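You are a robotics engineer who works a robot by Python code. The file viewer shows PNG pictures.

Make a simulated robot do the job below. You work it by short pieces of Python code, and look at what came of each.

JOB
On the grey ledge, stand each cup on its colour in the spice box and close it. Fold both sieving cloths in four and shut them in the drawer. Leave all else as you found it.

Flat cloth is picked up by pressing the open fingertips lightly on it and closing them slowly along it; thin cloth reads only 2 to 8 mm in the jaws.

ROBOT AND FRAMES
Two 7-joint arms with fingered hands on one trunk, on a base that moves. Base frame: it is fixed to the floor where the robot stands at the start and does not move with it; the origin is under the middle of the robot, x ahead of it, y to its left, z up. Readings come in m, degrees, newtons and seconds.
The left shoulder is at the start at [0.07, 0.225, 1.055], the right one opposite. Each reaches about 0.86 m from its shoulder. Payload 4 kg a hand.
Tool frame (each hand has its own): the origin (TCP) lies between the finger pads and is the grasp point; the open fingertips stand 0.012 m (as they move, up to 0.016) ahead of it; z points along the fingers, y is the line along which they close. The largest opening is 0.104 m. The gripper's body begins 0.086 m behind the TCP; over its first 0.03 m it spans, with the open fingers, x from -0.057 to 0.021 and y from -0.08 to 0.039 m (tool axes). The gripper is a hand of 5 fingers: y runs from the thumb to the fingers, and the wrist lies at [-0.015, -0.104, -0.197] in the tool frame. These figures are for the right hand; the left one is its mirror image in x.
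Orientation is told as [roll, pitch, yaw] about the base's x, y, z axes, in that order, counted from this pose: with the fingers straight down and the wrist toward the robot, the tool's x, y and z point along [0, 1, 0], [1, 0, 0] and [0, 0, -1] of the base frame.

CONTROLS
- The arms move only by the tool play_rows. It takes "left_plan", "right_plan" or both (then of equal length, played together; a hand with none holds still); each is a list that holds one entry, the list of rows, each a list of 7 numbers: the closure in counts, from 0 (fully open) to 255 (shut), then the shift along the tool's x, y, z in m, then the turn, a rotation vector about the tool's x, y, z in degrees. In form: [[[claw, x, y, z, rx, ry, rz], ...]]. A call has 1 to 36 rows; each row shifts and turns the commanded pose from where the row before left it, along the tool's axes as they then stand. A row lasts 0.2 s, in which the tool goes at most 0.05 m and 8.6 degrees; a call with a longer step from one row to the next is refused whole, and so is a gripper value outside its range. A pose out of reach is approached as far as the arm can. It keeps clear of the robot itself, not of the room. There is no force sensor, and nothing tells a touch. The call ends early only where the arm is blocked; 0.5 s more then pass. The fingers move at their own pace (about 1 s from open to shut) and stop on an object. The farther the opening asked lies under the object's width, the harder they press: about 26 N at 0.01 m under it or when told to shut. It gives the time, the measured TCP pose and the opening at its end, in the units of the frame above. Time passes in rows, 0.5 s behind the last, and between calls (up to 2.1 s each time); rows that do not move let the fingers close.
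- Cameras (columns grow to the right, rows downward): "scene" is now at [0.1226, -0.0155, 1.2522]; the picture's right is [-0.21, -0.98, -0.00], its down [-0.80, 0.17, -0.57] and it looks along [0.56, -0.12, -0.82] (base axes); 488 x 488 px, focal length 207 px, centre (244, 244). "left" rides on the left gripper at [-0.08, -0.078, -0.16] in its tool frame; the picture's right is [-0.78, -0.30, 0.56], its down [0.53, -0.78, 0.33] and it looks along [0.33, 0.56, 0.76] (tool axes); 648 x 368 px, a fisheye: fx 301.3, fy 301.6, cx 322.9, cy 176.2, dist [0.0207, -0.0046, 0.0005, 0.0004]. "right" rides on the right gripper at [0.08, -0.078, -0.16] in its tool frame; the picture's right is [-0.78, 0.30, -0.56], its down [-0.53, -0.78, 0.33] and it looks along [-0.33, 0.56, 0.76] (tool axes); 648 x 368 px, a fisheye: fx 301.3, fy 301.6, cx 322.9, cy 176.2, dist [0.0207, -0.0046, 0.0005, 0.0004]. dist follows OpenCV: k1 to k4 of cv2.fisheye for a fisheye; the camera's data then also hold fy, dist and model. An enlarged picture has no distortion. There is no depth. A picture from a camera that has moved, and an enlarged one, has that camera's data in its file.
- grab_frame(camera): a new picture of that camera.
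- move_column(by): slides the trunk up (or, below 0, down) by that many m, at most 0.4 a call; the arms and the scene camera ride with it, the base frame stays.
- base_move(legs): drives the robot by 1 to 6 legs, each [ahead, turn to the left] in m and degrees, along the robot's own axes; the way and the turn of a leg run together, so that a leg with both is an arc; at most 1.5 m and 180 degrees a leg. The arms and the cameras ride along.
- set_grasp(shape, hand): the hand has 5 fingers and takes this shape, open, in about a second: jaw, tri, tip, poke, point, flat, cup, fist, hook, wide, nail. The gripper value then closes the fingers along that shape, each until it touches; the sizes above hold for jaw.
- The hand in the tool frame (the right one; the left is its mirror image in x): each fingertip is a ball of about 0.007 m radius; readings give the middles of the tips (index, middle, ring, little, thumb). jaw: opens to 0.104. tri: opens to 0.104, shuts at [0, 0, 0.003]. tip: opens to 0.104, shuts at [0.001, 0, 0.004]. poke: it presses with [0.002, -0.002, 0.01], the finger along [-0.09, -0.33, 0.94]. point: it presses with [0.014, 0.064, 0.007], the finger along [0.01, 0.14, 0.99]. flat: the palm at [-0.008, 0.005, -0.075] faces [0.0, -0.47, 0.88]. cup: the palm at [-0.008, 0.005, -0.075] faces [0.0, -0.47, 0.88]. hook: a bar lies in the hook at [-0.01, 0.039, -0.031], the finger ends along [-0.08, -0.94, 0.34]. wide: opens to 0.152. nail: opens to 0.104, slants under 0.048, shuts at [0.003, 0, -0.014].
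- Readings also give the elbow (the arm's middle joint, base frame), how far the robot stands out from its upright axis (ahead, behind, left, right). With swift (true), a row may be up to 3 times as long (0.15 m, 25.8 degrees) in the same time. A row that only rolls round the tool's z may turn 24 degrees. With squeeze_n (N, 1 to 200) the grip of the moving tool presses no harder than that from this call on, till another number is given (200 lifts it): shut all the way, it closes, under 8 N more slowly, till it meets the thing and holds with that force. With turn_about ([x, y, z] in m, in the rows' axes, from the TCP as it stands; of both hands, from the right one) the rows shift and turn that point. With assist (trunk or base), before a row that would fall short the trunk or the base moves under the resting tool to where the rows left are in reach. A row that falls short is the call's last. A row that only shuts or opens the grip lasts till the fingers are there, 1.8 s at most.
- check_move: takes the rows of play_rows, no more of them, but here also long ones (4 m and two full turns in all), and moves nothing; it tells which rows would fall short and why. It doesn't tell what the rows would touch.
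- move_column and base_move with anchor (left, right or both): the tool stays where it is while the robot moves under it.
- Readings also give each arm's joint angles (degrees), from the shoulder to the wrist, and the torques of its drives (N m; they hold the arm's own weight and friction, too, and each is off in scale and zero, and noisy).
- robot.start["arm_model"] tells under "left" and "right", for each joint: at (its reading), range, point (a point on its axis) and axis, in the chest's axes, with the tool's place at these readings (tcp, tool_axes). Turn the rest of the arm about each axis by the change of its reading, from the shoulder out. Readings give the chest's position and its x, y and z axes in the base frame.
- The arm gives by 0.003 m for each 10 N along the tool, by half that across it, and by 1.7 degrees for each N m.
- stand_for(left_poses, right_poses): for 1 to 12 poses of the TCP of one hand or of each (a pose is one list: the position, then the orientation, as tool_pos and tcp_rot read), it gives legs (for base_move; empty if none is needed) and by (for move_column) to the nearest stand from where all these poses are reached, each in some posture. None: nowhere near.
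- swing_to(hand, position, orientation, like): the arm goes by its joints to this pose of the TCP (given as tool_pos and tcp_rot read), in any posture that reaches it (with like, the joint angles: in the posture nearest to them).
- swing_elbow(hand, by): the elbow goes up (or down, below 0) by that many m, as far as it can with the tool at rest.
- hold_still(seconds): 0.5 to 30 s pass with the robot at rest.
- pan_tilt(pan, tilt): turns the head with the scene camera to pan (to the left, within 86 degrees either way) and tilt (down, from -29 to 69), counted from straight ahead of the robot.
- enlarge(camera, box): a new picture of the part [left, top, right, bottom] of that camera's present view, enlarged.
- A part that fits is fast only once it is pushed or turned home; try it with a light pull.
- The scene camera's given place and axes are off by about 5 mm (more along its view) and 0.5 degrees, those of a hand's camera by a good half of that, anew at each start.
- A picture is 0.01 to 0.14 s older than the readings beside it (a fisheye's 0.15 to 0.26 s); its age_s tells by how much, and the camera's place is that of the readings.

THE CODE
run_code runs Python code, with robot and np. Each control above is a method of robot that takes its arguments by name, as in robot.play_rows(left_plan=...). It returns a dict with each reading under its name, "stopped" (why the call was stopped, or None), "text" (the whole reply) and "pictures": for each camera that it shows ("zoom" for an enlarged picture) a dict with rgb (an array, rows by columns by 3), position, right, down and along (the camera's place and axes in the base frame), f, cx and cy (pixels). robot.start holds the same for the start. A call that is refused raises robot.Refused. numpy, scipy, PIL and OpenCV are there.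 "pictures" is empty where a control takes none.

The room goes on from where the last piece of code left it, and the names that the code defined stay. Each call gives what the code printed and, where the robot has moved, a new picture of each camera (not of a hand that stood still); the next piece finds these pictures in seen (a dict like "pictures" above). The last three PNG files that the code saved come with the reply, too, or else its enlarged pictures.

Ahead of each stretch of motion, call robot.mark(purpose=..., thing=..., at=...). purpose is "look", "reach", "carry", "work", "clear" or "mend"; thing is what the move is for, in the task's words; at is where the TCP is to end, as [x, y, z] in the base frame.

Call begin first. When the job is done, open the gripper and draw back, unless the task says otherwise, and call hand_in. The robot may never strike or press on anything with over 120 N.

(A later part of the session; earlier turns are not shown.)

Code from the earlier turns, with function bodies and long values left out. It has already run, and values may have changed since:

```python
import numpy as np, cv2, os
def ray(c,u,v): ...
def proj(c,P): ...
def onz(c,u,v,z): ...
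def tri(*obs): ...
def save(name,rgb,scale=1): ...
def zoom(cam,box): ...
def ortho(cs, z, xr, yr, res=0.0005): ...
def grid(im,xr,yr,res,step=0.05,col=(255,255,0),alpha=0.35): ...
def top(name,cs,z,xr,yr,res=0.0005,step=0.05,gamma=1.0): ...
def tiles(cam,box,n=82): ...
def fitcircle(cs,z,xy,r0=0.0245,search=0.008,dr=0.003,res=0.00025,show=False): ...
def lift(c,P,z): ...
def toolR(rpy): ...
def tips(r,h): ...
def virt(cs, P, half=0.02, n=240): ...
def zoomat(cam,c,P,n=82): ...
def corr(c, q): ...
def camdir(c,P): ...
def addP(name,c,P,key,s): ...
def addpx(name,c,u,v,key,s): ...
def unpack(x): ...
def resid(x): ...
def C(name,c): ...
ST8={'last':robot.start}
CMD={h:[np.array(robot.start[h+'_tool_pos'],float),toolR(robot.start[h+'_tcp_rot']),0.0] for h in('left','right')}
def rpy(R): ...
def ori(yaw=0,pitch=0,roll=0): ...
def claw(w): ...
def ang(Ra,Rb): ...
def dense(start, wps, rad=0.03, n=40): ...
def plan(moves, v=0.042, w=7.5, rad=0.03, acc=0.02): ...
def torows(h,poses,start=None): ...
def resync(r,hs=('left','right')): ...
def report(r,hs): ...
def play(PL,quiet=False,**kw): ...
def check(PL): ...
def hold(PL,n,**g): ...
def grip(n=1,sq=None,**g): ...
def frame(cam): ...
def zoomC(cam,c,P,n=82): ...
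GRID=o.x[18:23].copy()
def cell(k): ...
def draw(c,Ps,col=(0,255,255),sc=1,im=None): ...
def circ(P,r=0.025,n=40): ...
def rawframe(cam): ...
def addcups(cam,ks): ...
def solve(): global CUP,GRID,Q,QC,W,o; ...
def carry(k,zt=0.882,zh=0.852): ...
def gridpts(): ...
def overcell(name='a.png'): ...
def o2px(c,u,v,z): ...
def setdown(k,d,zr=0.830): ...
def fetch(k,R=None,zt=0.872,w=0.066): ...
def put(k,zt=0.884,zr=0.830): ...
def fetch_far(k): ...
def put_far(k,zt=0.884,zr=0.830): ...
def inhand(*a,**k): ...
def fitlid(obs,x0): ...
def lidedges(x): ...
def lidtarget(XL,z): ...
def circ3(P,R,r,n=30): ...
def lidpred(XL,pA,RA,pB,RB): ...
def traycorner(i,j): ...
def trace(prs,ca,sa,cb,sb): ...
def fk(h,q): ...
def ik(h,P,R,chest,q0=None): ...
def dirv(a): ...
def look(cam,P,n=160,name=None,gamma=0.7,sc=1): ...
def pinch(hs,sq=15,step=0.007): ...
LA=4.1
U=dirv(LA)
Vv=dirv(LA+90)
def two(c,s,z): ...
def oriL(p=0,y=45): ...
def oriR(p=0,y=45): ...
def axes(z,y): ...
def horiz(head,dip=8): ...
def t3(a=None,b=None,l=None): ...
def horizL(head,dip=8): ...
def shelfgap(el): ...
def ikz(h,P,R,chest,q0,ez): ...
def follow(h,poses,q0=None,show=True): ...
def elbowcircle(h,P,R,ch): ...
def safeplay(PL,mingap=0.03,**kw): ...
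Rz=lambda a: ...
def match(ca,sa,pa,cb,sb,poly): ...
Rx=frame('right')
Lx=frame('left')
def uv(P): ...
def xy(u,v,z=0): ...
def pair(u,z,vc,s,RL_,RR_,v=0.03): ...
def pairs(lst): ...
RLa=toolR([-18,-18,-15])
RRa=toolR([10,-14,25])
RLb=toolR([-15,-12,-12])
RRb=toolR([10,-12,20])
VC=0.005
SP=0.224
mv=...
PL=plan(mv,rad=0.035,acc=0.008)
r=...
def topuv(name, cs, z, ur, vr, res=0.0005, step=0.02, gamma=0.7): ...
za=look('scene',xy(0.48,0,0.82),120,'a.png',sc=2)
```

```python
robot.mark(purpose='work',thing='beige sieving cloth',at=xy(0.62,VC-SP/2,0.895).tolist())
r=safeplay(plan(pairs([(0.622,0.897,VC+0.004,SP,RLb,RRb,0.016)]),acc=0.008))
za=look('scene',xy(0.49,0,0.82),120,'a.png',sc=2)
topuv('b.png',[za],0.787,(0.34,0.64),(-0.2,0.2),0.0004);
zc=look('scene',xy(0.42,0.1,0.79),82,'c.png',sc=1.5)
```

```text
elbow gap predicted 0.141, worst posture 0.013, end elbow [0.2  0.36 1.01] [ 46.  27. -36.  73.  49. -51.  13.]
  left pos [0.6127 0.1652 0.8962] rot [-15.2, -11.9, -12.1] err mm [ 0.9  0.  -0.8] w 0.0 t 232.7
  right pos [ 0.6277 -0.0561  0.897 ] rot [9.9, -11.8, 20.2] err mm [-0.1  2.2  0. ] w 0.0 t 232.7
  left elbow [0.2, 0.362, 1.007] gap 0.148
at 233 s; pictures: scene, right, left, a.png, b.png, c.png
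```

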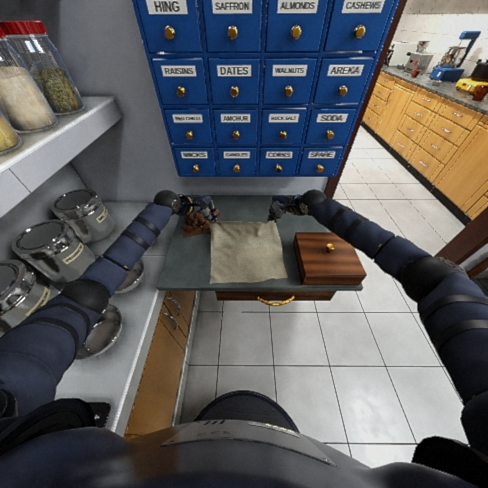

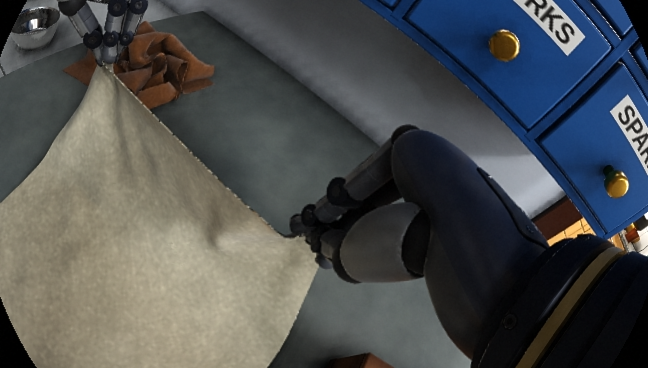

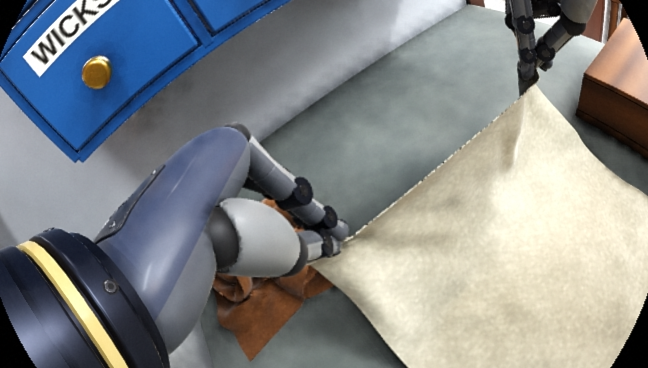

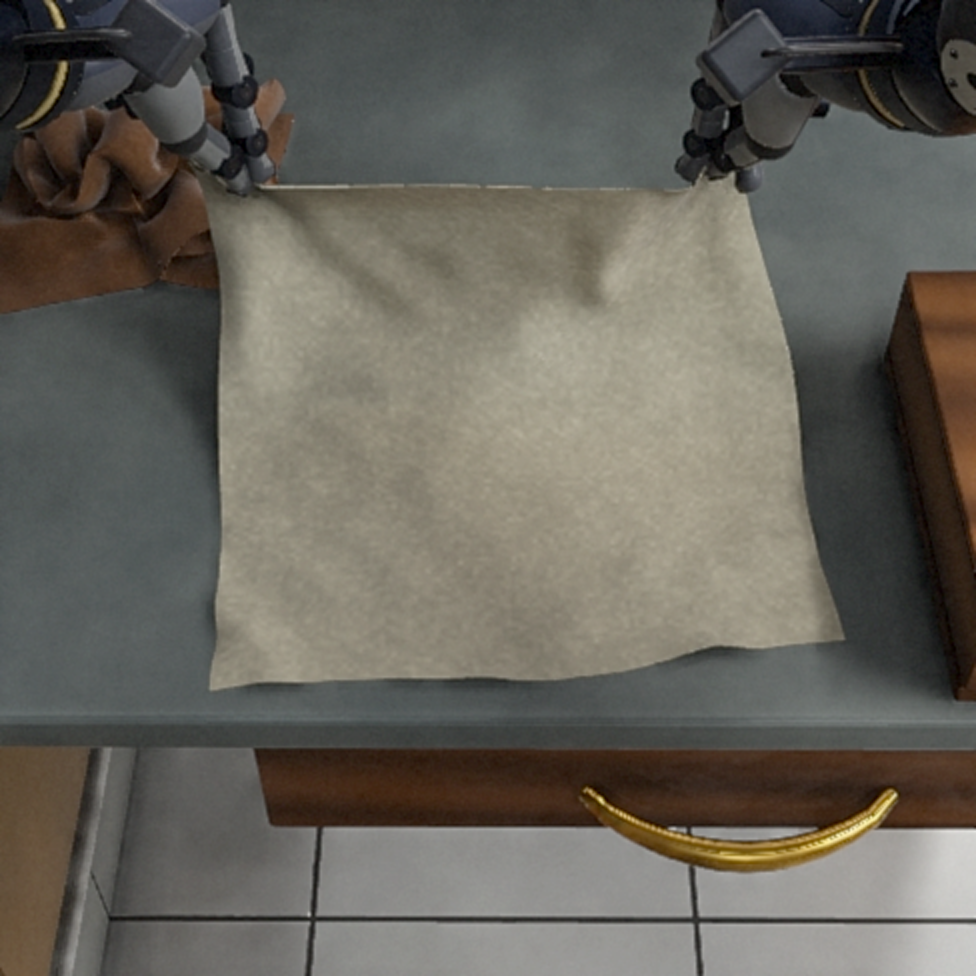

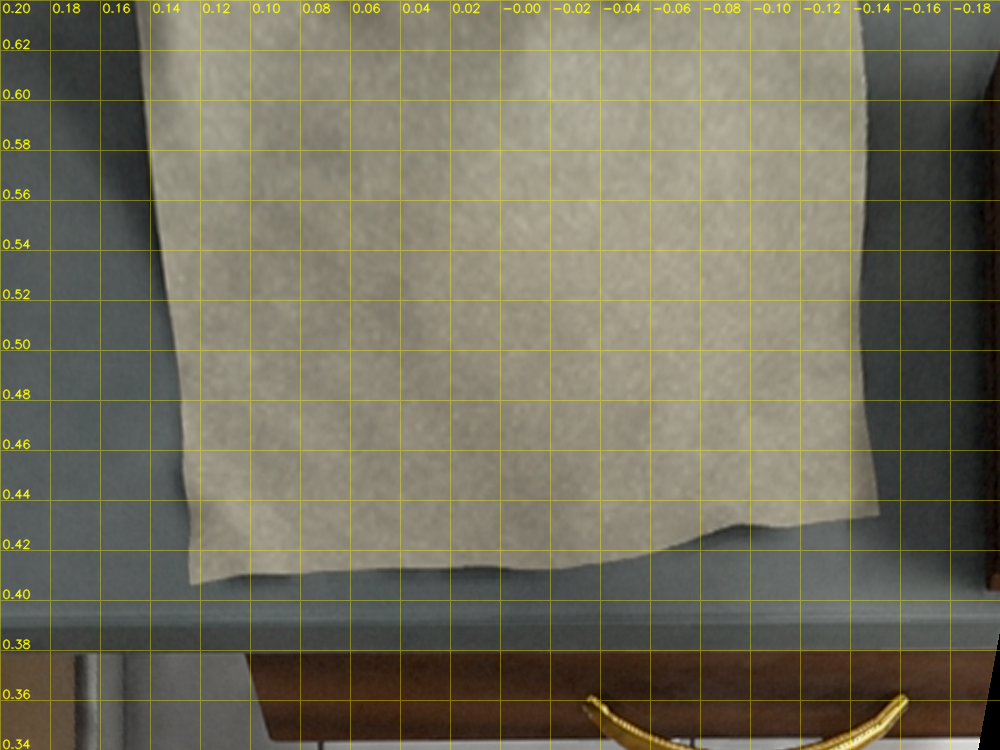

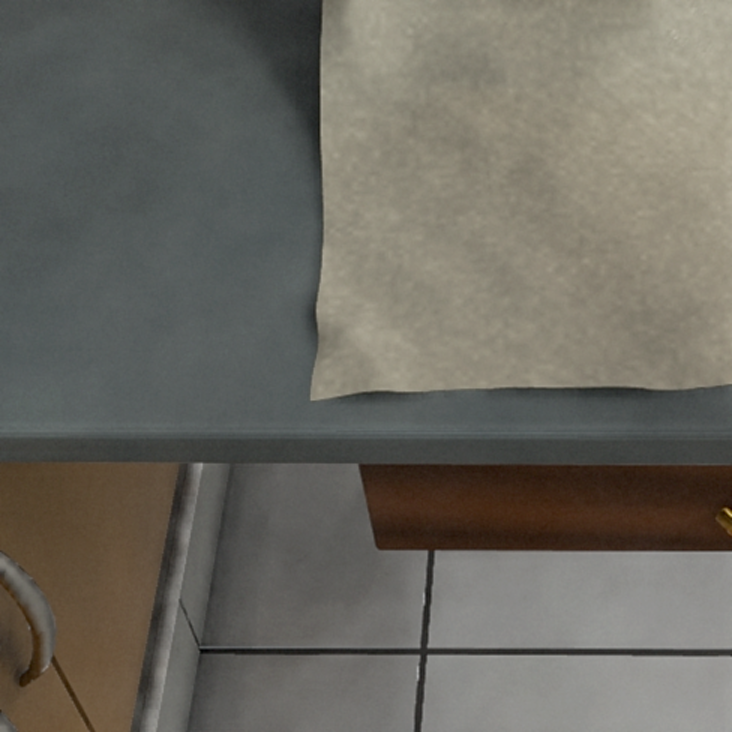

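```python
RLc=toolR([-8,-28,-5]);RRc=toolR([0,-28,18])
mv={'left':[(xy(0.55,0.111,0.90),RLb,None,0.022),(xy(0.475,0.104,0.872),RLc,None,0.022),(xy(0.428,0.100,0.826),RLc,None,0.015)],
    'right':[(xy(0.57,-0.113,0.90),RRb,None,0.022),(xy(0.50,-0.119,0.872),RRc,None,0.022),(xy(0.457,-0.123,0.826),RRc,None,0.015)]}
robot.mark(purpose='work',thing='beige sieving cloth',at=xy(0.45,-0.125,0.812).tolist())
r=safeplay(plan(mv,rad=0.04,acc=0.008))
za=look('scene',xy(0.48,-0.01,0.80),105,'a.png',sc=2)
zl=look('left',CMD['left'][0],200,'b.png',sc=1.2);zb=look('right',CMD['right'][0],200,'c.png',sc=1.2)
```

```text
elbow gap predicted 0.143, worst posture 0.004, end elbow [-0.01  0.36  0.9 ] [  0.  26. -28. 116.  -9. -43.  44.]
  left pos [0.4201 0.1308 0.8253] rot [-7.9, -28.0, -5.2] err mm [ 0.3  0.5 -0.7] w 0.0 t 236.2
  right pos [ 0.4647 -0.0882  0.8255] rot [0.2, -27.7, 18.0] err mm [ 0.1  1.8 -0.5] w 0.0 t 236.2
  left elbow [-0.007, 0.371, 0.907] gap 0.210
at 236 s; pictures: scene, right, left, a.png, b.png, c.png
```

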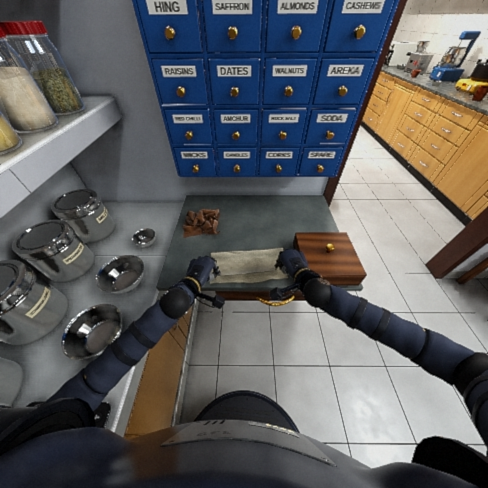

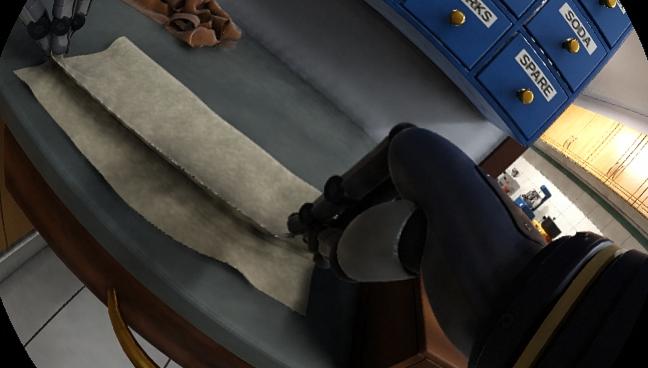

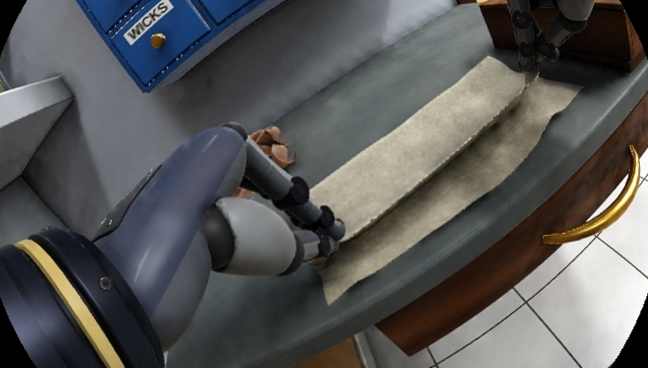

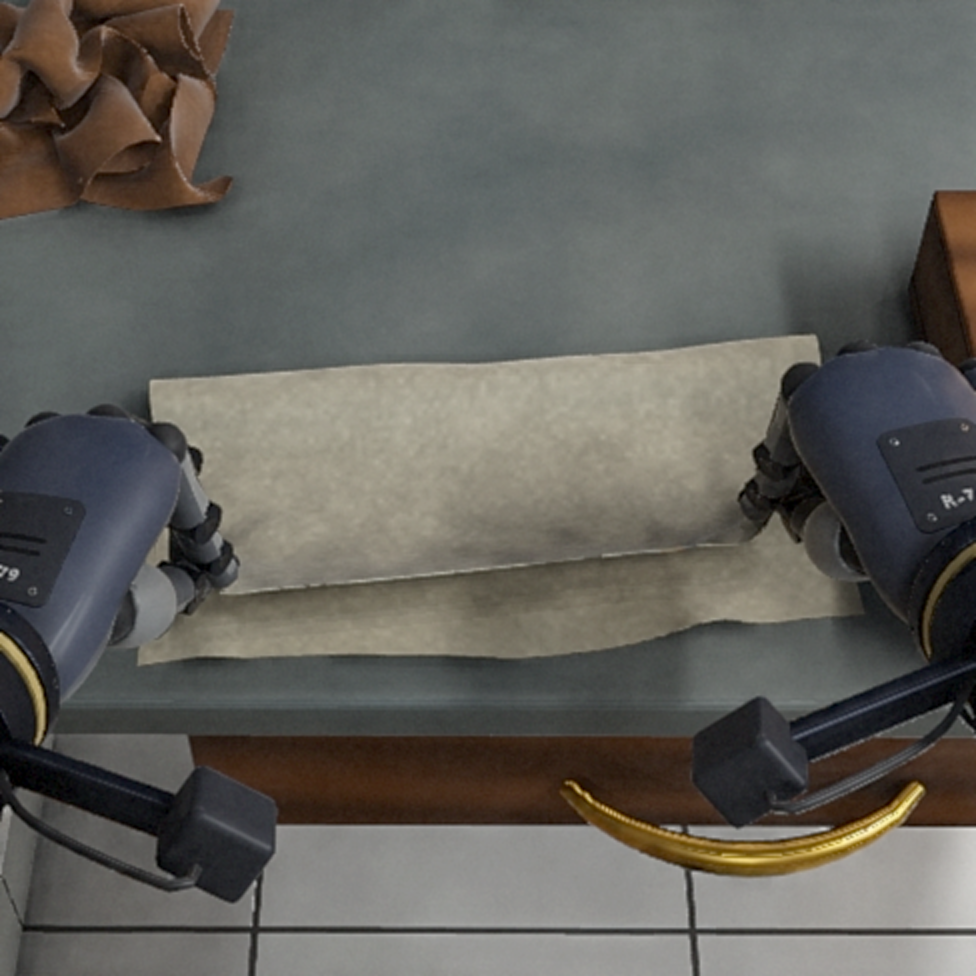

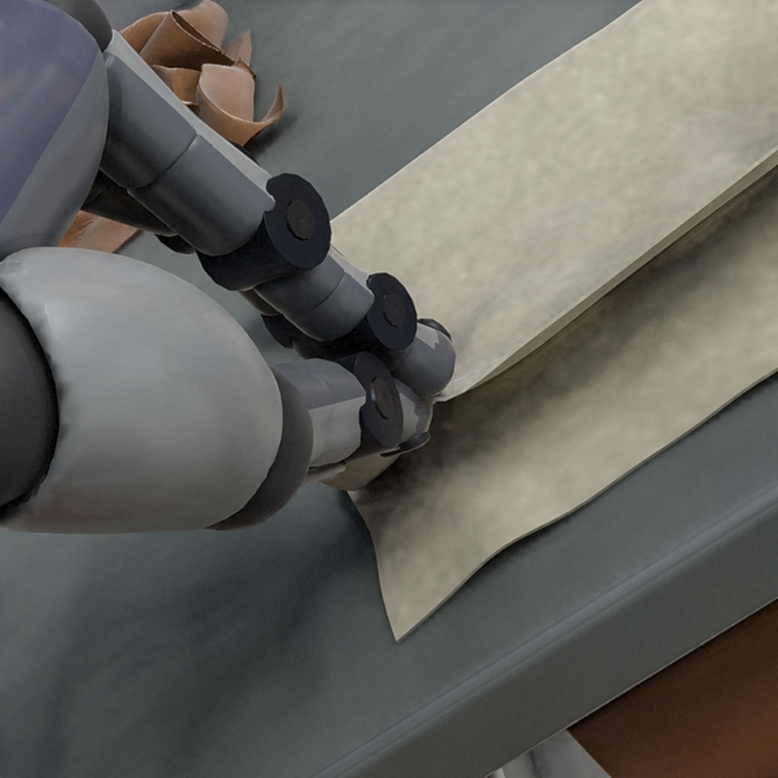

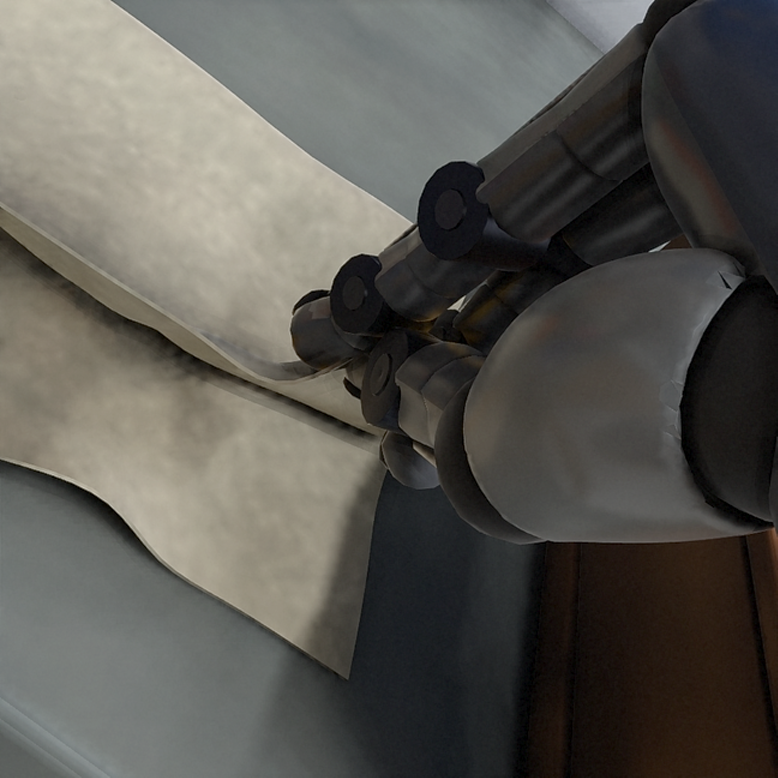

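```python
topuv('a.png',[za],0.792,(0.37,0.60),(-0.2,0.17),0.0004)
Rx=frame('right');Lx=frame('left')
X,e=tri((za,75,190.5),(Rx,123,37));print('crease L',uv(X),X[2],e)
X,e=tri((za,408,167.5),(Lx,489,56));print('crease R',uv(X),X[2],e)
X,e=tri((za,69,332),(zl,397/1.2,641/1.2));print('hem L',uv(X),X[2],e)
X,e=tri((za,432,307),(zb,349/1.2,679/1.2));print('hem R',uv(X),X[2],e)
for p_ in ((300,587),(480,570),(650,550),(730,543)):
    X=match(za,2,p_,Rx,1,[(58,58),(80,85),(130,128),(200,183),(250,222),(275,235),(292,235)]);print(uv(X))
```

```text
crease L [0.5326 0.1329] 0.8003210743282333 [0.002, 0.002]
crease R [ 0.5597 -0.1477] 0.8012840570662391 [0.0018, 0.0018]
hem L [0.4116 0.1255] 0.7803371987574437 [0.0008, 0.0008]
hem R [ 0.4348 -0.153 ] 0.7832516566899941 [0.0, 0.0]
(300, 587) [0.4202 0.0925 0.8129] 0.0 [77. 81.]
[0.4257 0.0622]
(480, 570) [0.4328 0.0262 0.8136] 0.0002 [147. 141.]
[ 0.4336 -0.0048]
(650, 550) [ 0.4493 -0.0372  0.8098] 0.0 [231. 207.]
[ 0.4455 -0.0692]
(730, 543) [ 0.4515 -0.0668  0.8147] 0.0001 [272. 234.]
[ 0.4455 -0.0989]
at 236 s; pictures: a.png
```

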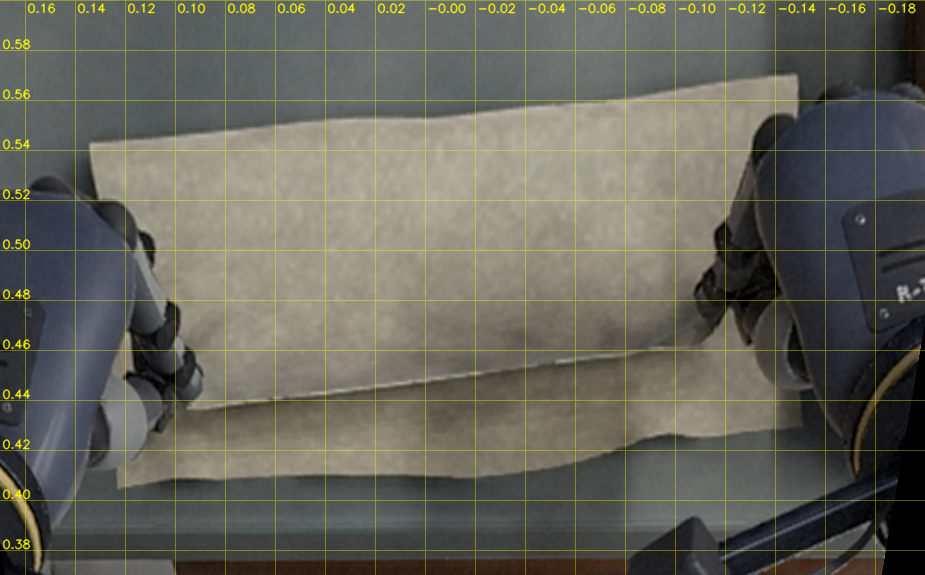

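```python
r=safeplay(plan({'left':[(xy(0.420,0.100,0.812),RLc,None,0.01)],'right':[(xy(0.447,-0.124,0.812),RRc,None,0.01)]},acc=0.008))
robot.mark(purpose='clear',thing='beige sieving cloth',at=xy(0.40,-0.12,0.88).tolist())
r=play({h:[(CMD[h][0],CMD[h][1],claw(0.012)),(CMD[h][0]+[0,0,0.002],CMD[h][1],claw(0.028))] for h in('left','right')})
print(r['left_fingertips'],r['right_fingertips'])
pl,pr=CMD['left'][0],CMD['right'][0]
r=safeplay(plan({'left':[(pl-0.02*U+[0,0,0.012],None,None,0.012),(pl-0.03*U+[0,0,0.05],None,claw(0.04),0.025)],'right':[(pr-0.02*U+[0,0,0.012],None,None,0.012),(pr-0.03*U+[0,0,0.05],None,claw(0.04),0.025)]},rad=0.01,acc=0.01))
za=look('scene',xy(0.48,-0.01,0.80),105,'a.png',sc=2)
```

```text
elbow gap predicted 0.212, worst posture 0.061, end elbow [-0.02  0.37  0.9 ] [ -1.  27. -30. 115. -13. -41.  47.]
  left pos [0.4119 0.1297 0.8113] rot [-7.9, -28.0, -5.2] err mm [ 0.1 -0.1 -0.7] w 0.0 t 237.1
  right pos [ 0.4547 -0.0898  0.812 ] rot [0.1, -28.1, 18.1] err mm [-0.   1.9  0. ] w 0.0 t 237.1
  left elbow [-0.019, 0.367, 0.905] gap 0.213
  left pos [0.4118 0.1299 0.813 ] rot [-7.8, -28.0, -5.2] err mm [ 0.   0.1 -1. ] w 0.0274 t 238.7
  right pos [ 0.4551 -0.0903  0.814 ] rot [0.0, -28.2, 18.1] err mm [ 0.4  1.4 -0. ] w 0.0267 t 238.7
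[[-0.0088, 0.0211, 0.0037], [0.0085, 0.021, 0.0038], [0.0255, -0.0066, -0.0543], [0.0376, -0.0078, -0.0618], [-0.0003, -0.0213, 0.0027]] [[0.0084, 0.0211, 0.0044], [-0.0094, 0.0211, 0.0036], [-0.0251, -0.0068, -0.0551], [-0.0365, -0.0079, -0.0618], [-0.0001, -0.0217, 0.0029]]
elbow gap predicted 0.202, worst posture 0.040, end elbow [-0.03  0.38  0.91] [ -3.  30. -29. 127. -10. -51.  45.]
  left pos [0.3822 0.1283 0.8635] rot [-7.8, -28.0, -5.2] err mm [ 0.3  0.7 -0.5] w 0.0389 t 240.1
  right pos [ 0.4246 -0.0924  0.8634] rot [0.1, -28.1, 18.0] err mm [-0.2  1.5 -0.6] w 0.0389 t 240.1
  left elbow [-0.028, 0.38, 0.91] gap 0.202
at 240 s; pictures: scene, right, left, a.png
```

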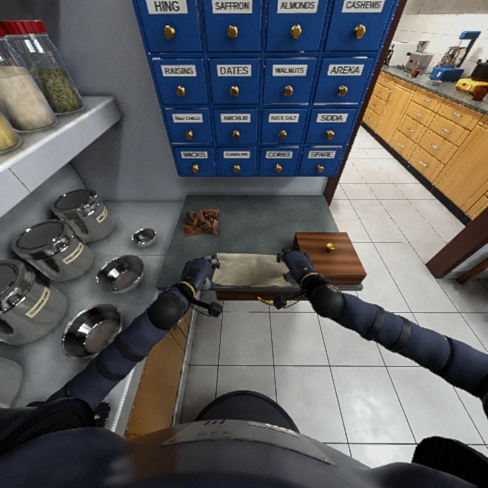

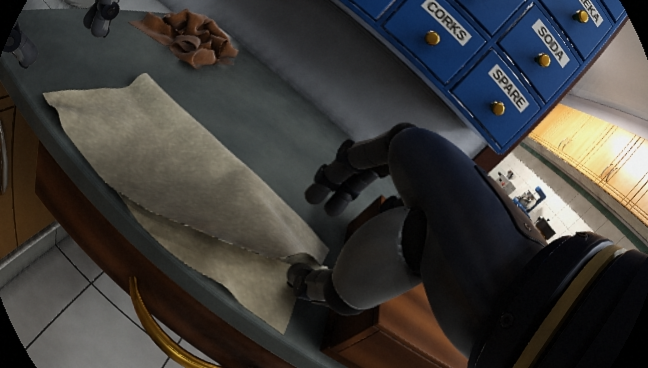

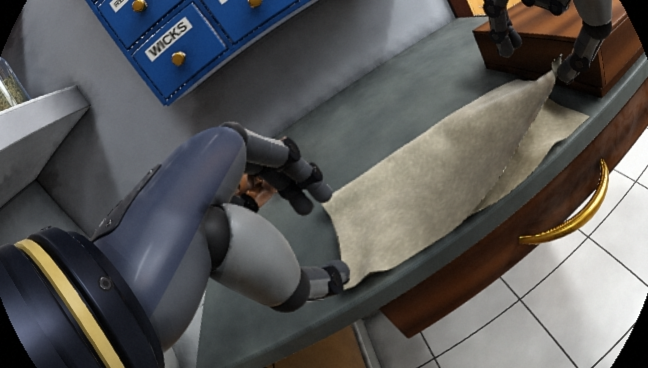

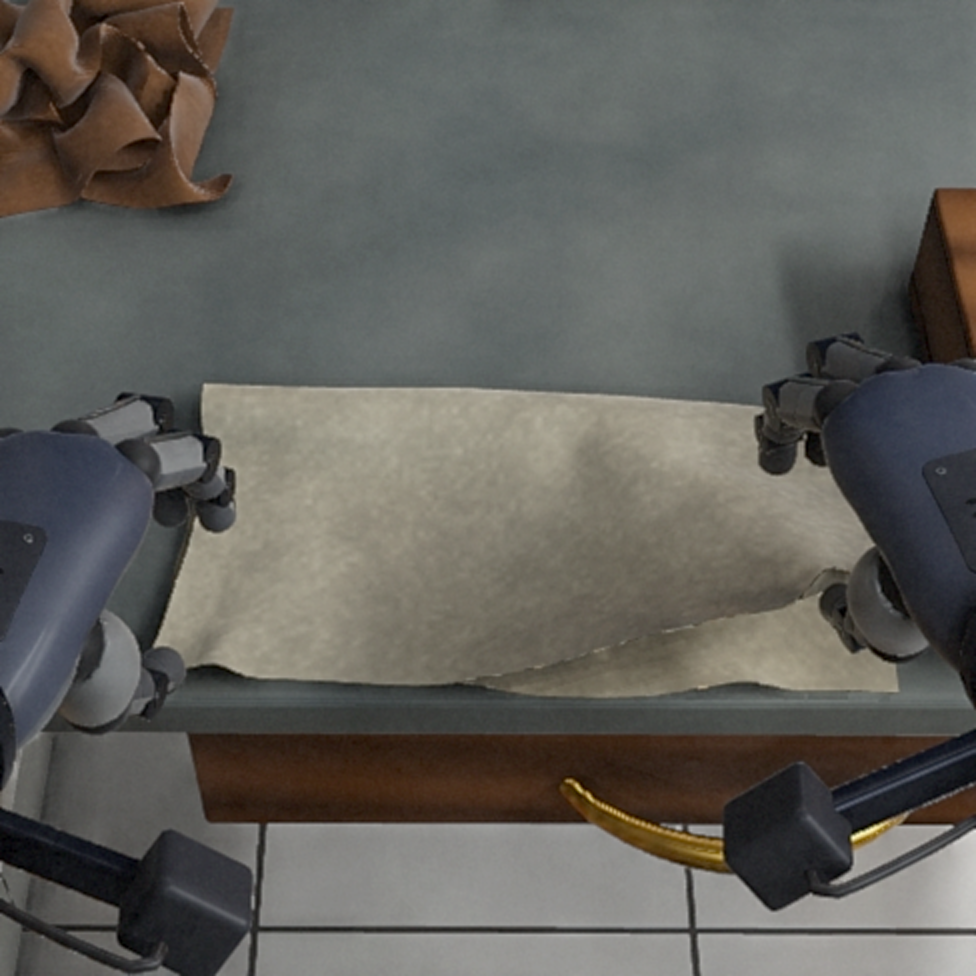

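```python
T=tips(ST8['last'],'right');print(T[4])
zb=look('right',T[4],110,'a.png',gamma=0.55,sc=1.3);zl=look('left',T[4],62,'b.png',gamma=0.6,sc=1.3);zs=look('scene',T[4],50,'c.png',gamma=0.6,sc=1.5)
```

```text
[ 0.4034 -0.1004  0.8474]
at 242 s; pictures: a.png, b.png, c.png
```

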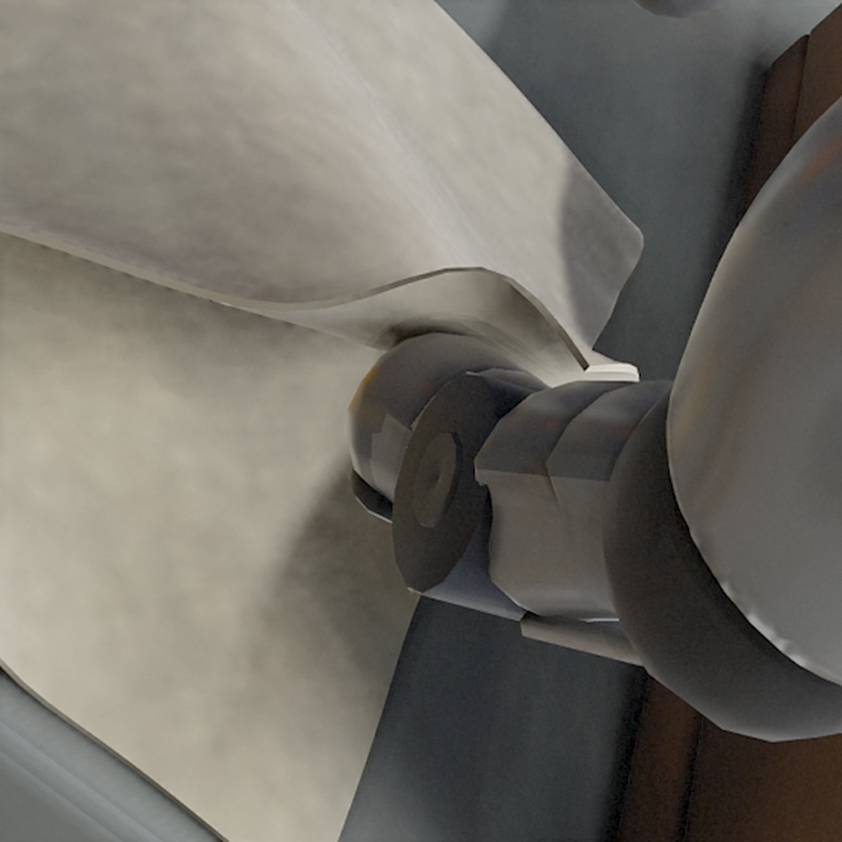

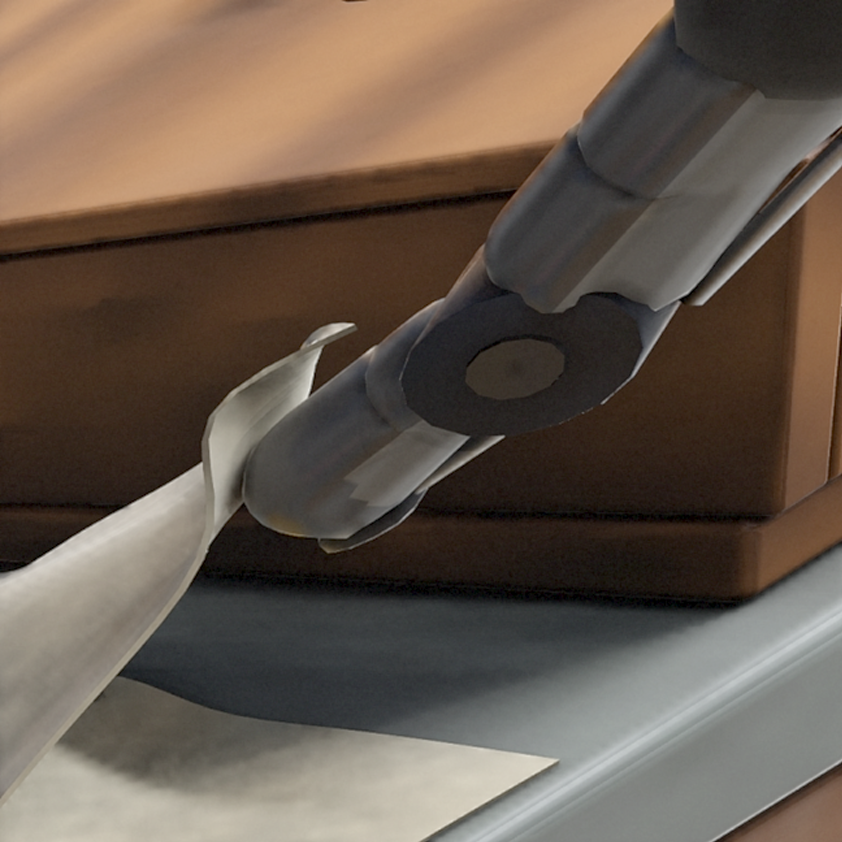

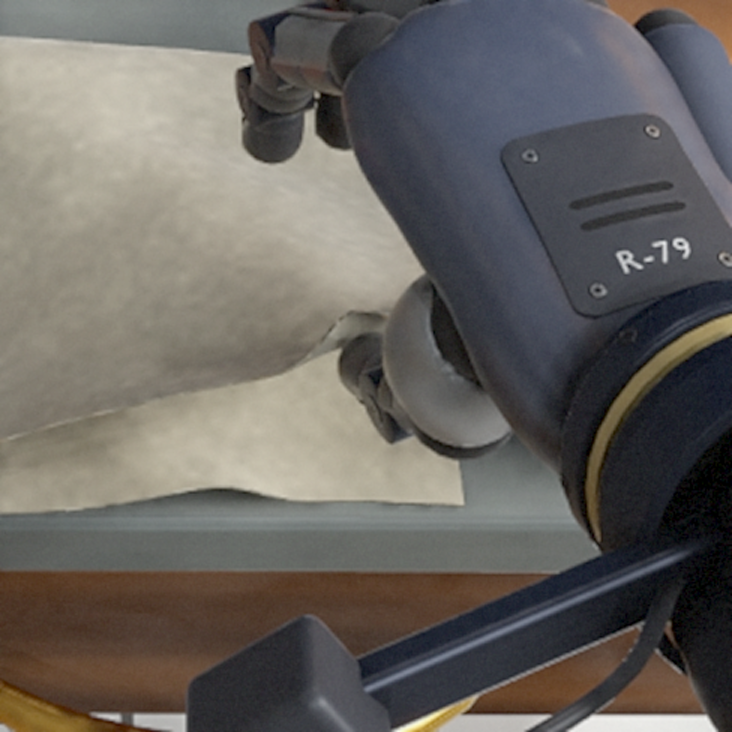

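```python
def tipoff(w,which):
    return np.array([0,-(w/2+0.007),0.0028]) if which=='thumb' else np.array([0,w/2+0.007,0.004])
Rn=toolR([0,5,10]);th=xy(0.412,-0.136,0.803)
P1=th-Rn@tipoff(0.04,'thumb');fg=P1+Rn@tipoff(0.04,'finger');print(uv(P1),P1[2],uv(fg),fg[2])
robot.mark(purpose='mend',thing='beige sieving cloth',at=P1.tolist())
r=safeplay(plan({'right':[(P1+[0,0,0.012],Rn,None,0.02),(P1,None,None,0.008)]},rad=0.008,acc=0.008))
look('left',th,70,'a.png',gamma=0.6)
r=play({'right':[(fg-Rn@tipoff(w,'finger'),Rn,claw(w)) for w in (0.048,0.058,0.068,0.078,0.086,0.09)]})
zl=look('left',th,70,'b.png',gamma=0.6)
```

```text
[ 0.439  -0.1332] 0.8034361401004702 [ 0.4654 -0.1305] 0.7970981562539164
  right pos [ 0.4478 -0.0999  0.803 ] rot [-0.2, 4.8, 10.1] err mm [ 0.4  1.6 -0.4] w 0.0393 t 245.2
  right pos [ 0.4228 -0.1042  0.8053] rot [-0.1, 5.2, 10.1] err mm [-0.1  1.6 -0.3] w 0.0917 t 246.9
at 247 s; pictures: scene, right, a.png, b.png
```

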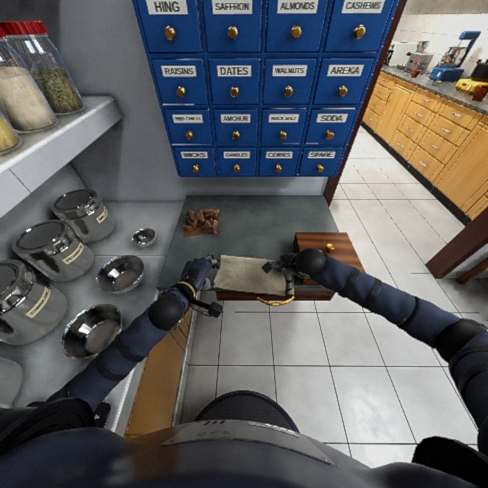

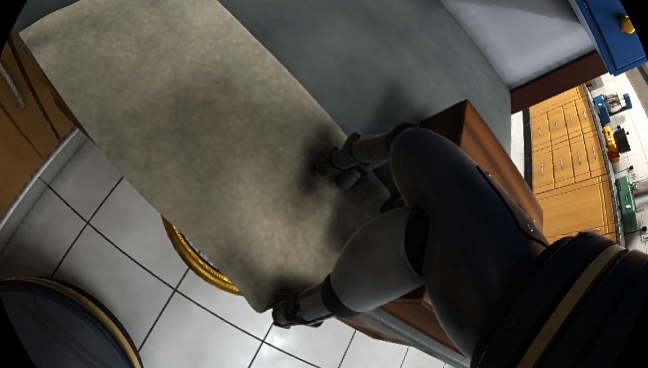

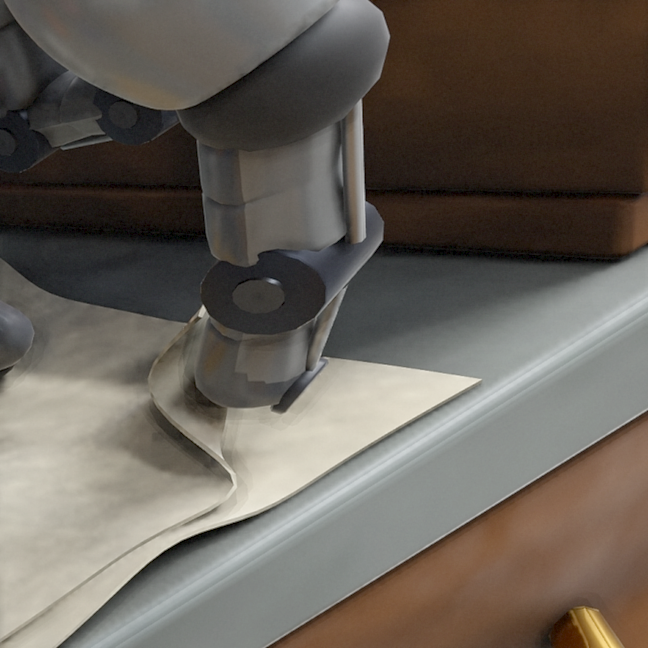

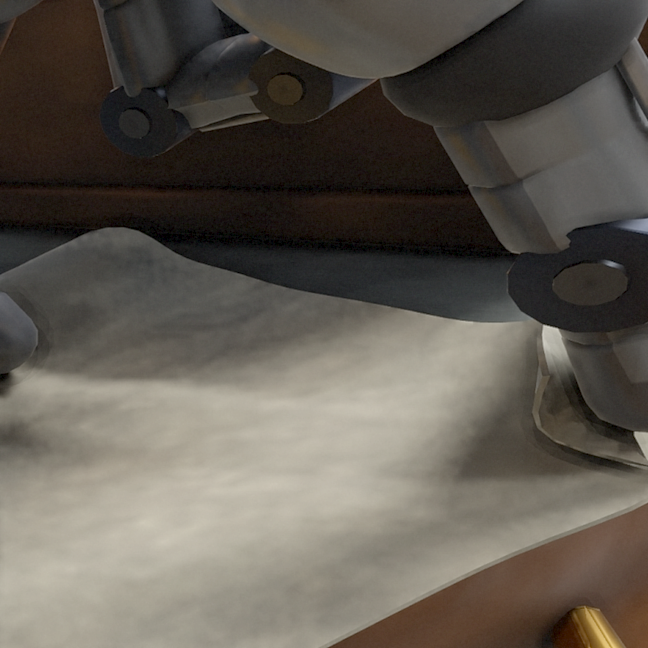

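```python
T=tips(ST8['last'],'right');print(T[4],uv(T[4]))
zb=look('right',T[4],110,'a.png',gamma=0.55,sc=1.3);zl=look('left',T[4],70,'b.png',gamma=0.6,sc=1.3);zs=look('scene',xy(0.42,-0.04,0.79),100,'c.png',gamma=0.6,sc=2)
```

```text
[ 0.3708 -0.1137  0.8068] [ 0.3617 -0.1399]
at 247 s; pictures: a.png, b.png, c.png
```

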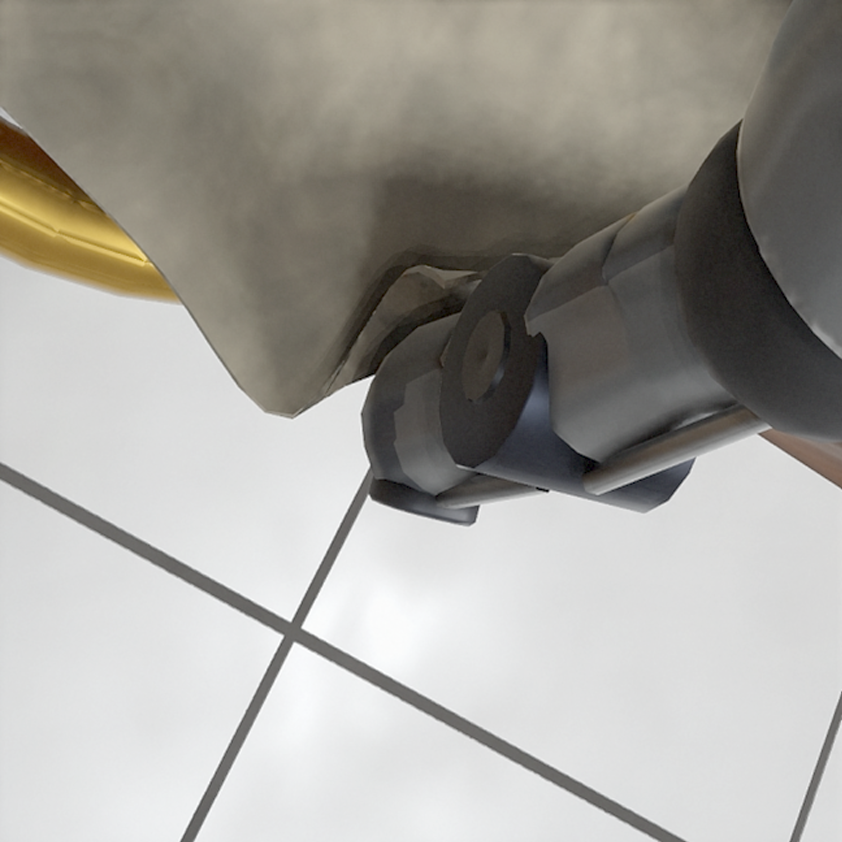

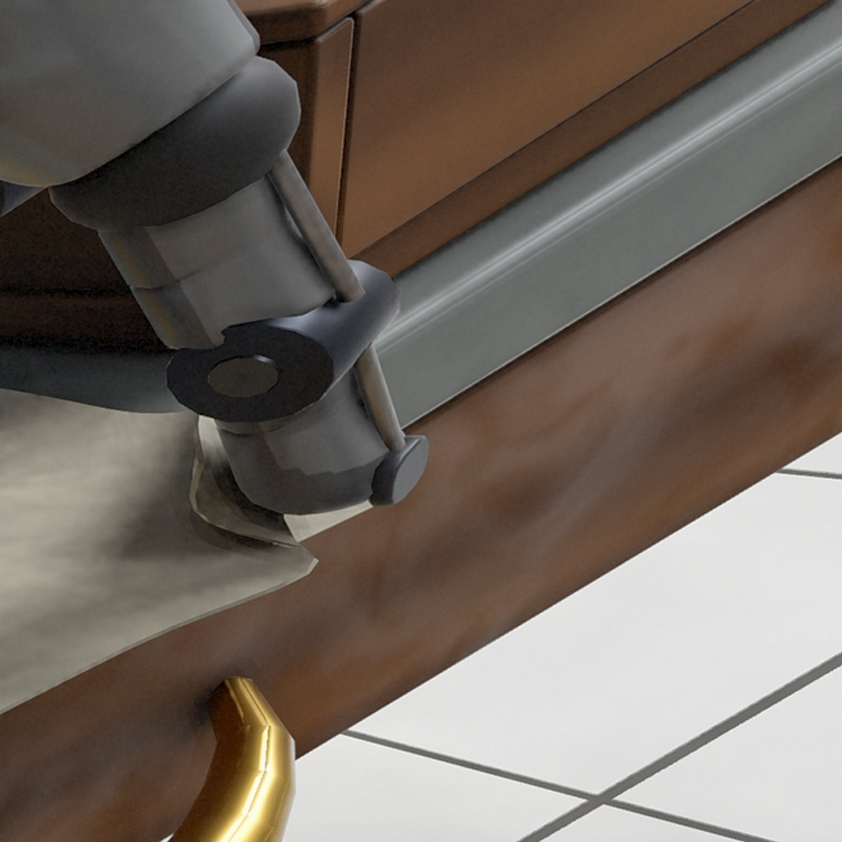

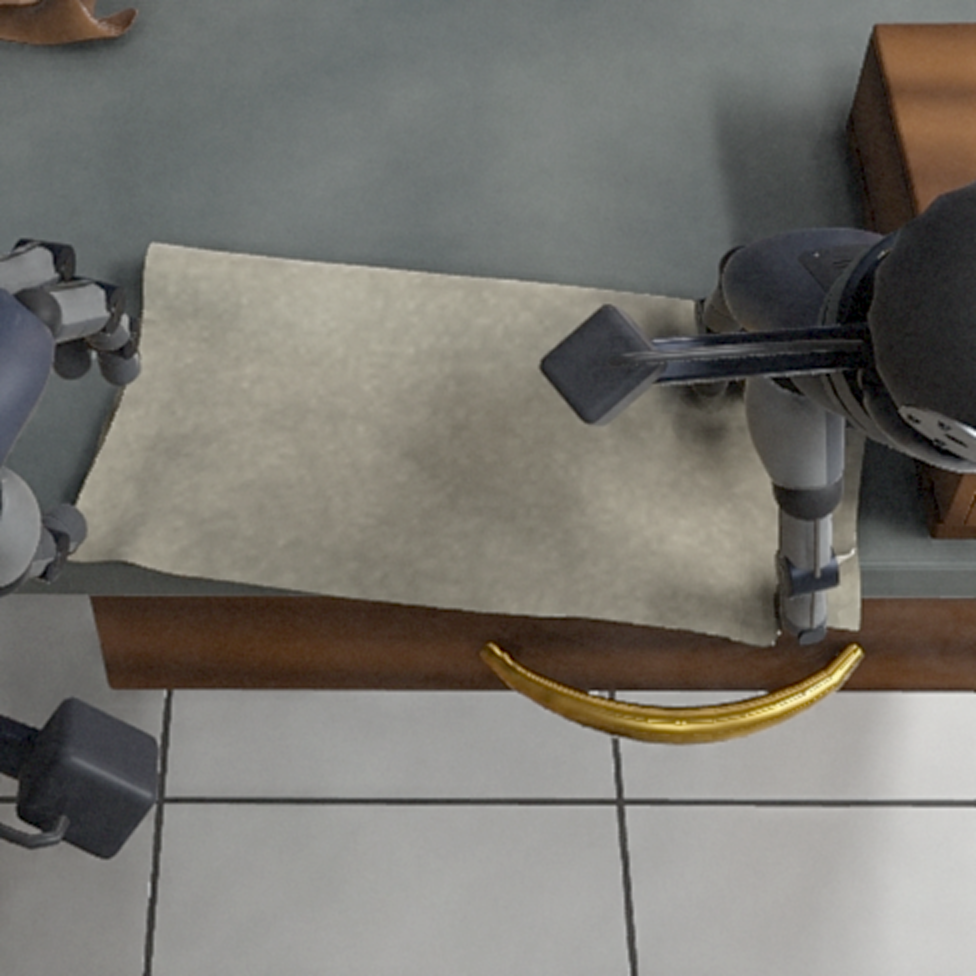

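```python
p,R,g=CMD['right']
robot.mark(purpose='mend',thing='beige sieving cloth',at=(p+0.06*U).tolist())
r=play({'right':[(p-[0,0,0.003],R,g),(p-[0,0,0.0055],R,g)]});print(r['right_fingertips'])
p,R,g=CMD['right']
r=safeplay(plan({'right':[(p+0.03*U,None,None,0.008)]},acc=0.008))
T=tips(r,'right');print(T)
zl=look('left',T[4]+0.03*U,130,'b.png',gamma=0.6,sc=1.3);zs=look('scene',xy(0.44,-0.04,0.79),100,'c.png',gamma=0.6,sc=2)
```

```text
right pos [ 0.4235 -0.1043  0.8021] rot [-0.1, 5.0, 10.1] err mm [0.6 1.5 2. ] w 0.0917 t 247.5
[[0.0084, 0.052, 0.0045], [-0.008, 0.052, 0.004], [-0.0251, -0.0068, -0.0551], [-0.0365, -0.0079, -0.0618], [-0.0002, -0.0528, 0.0033]]
  right pos [ 0.4525 -0.1018  0.8016] rot [-0.2, 4.9, 10.1] err mm [-0.3  1.9  1.5] w 0.0914 t 248.6
[[ 0.5017 -0.0845  0.7926]
 [ 0.5049 -0.1016  0.7934]
 [ 0.4548 -0.1267  0.8572]
 [ 0.4563 -0.138   0.864 ]
 [ 0.4005 -0.1113  0.8028]]
at 249 s; pictures: scene, right, b.png, c.png
```

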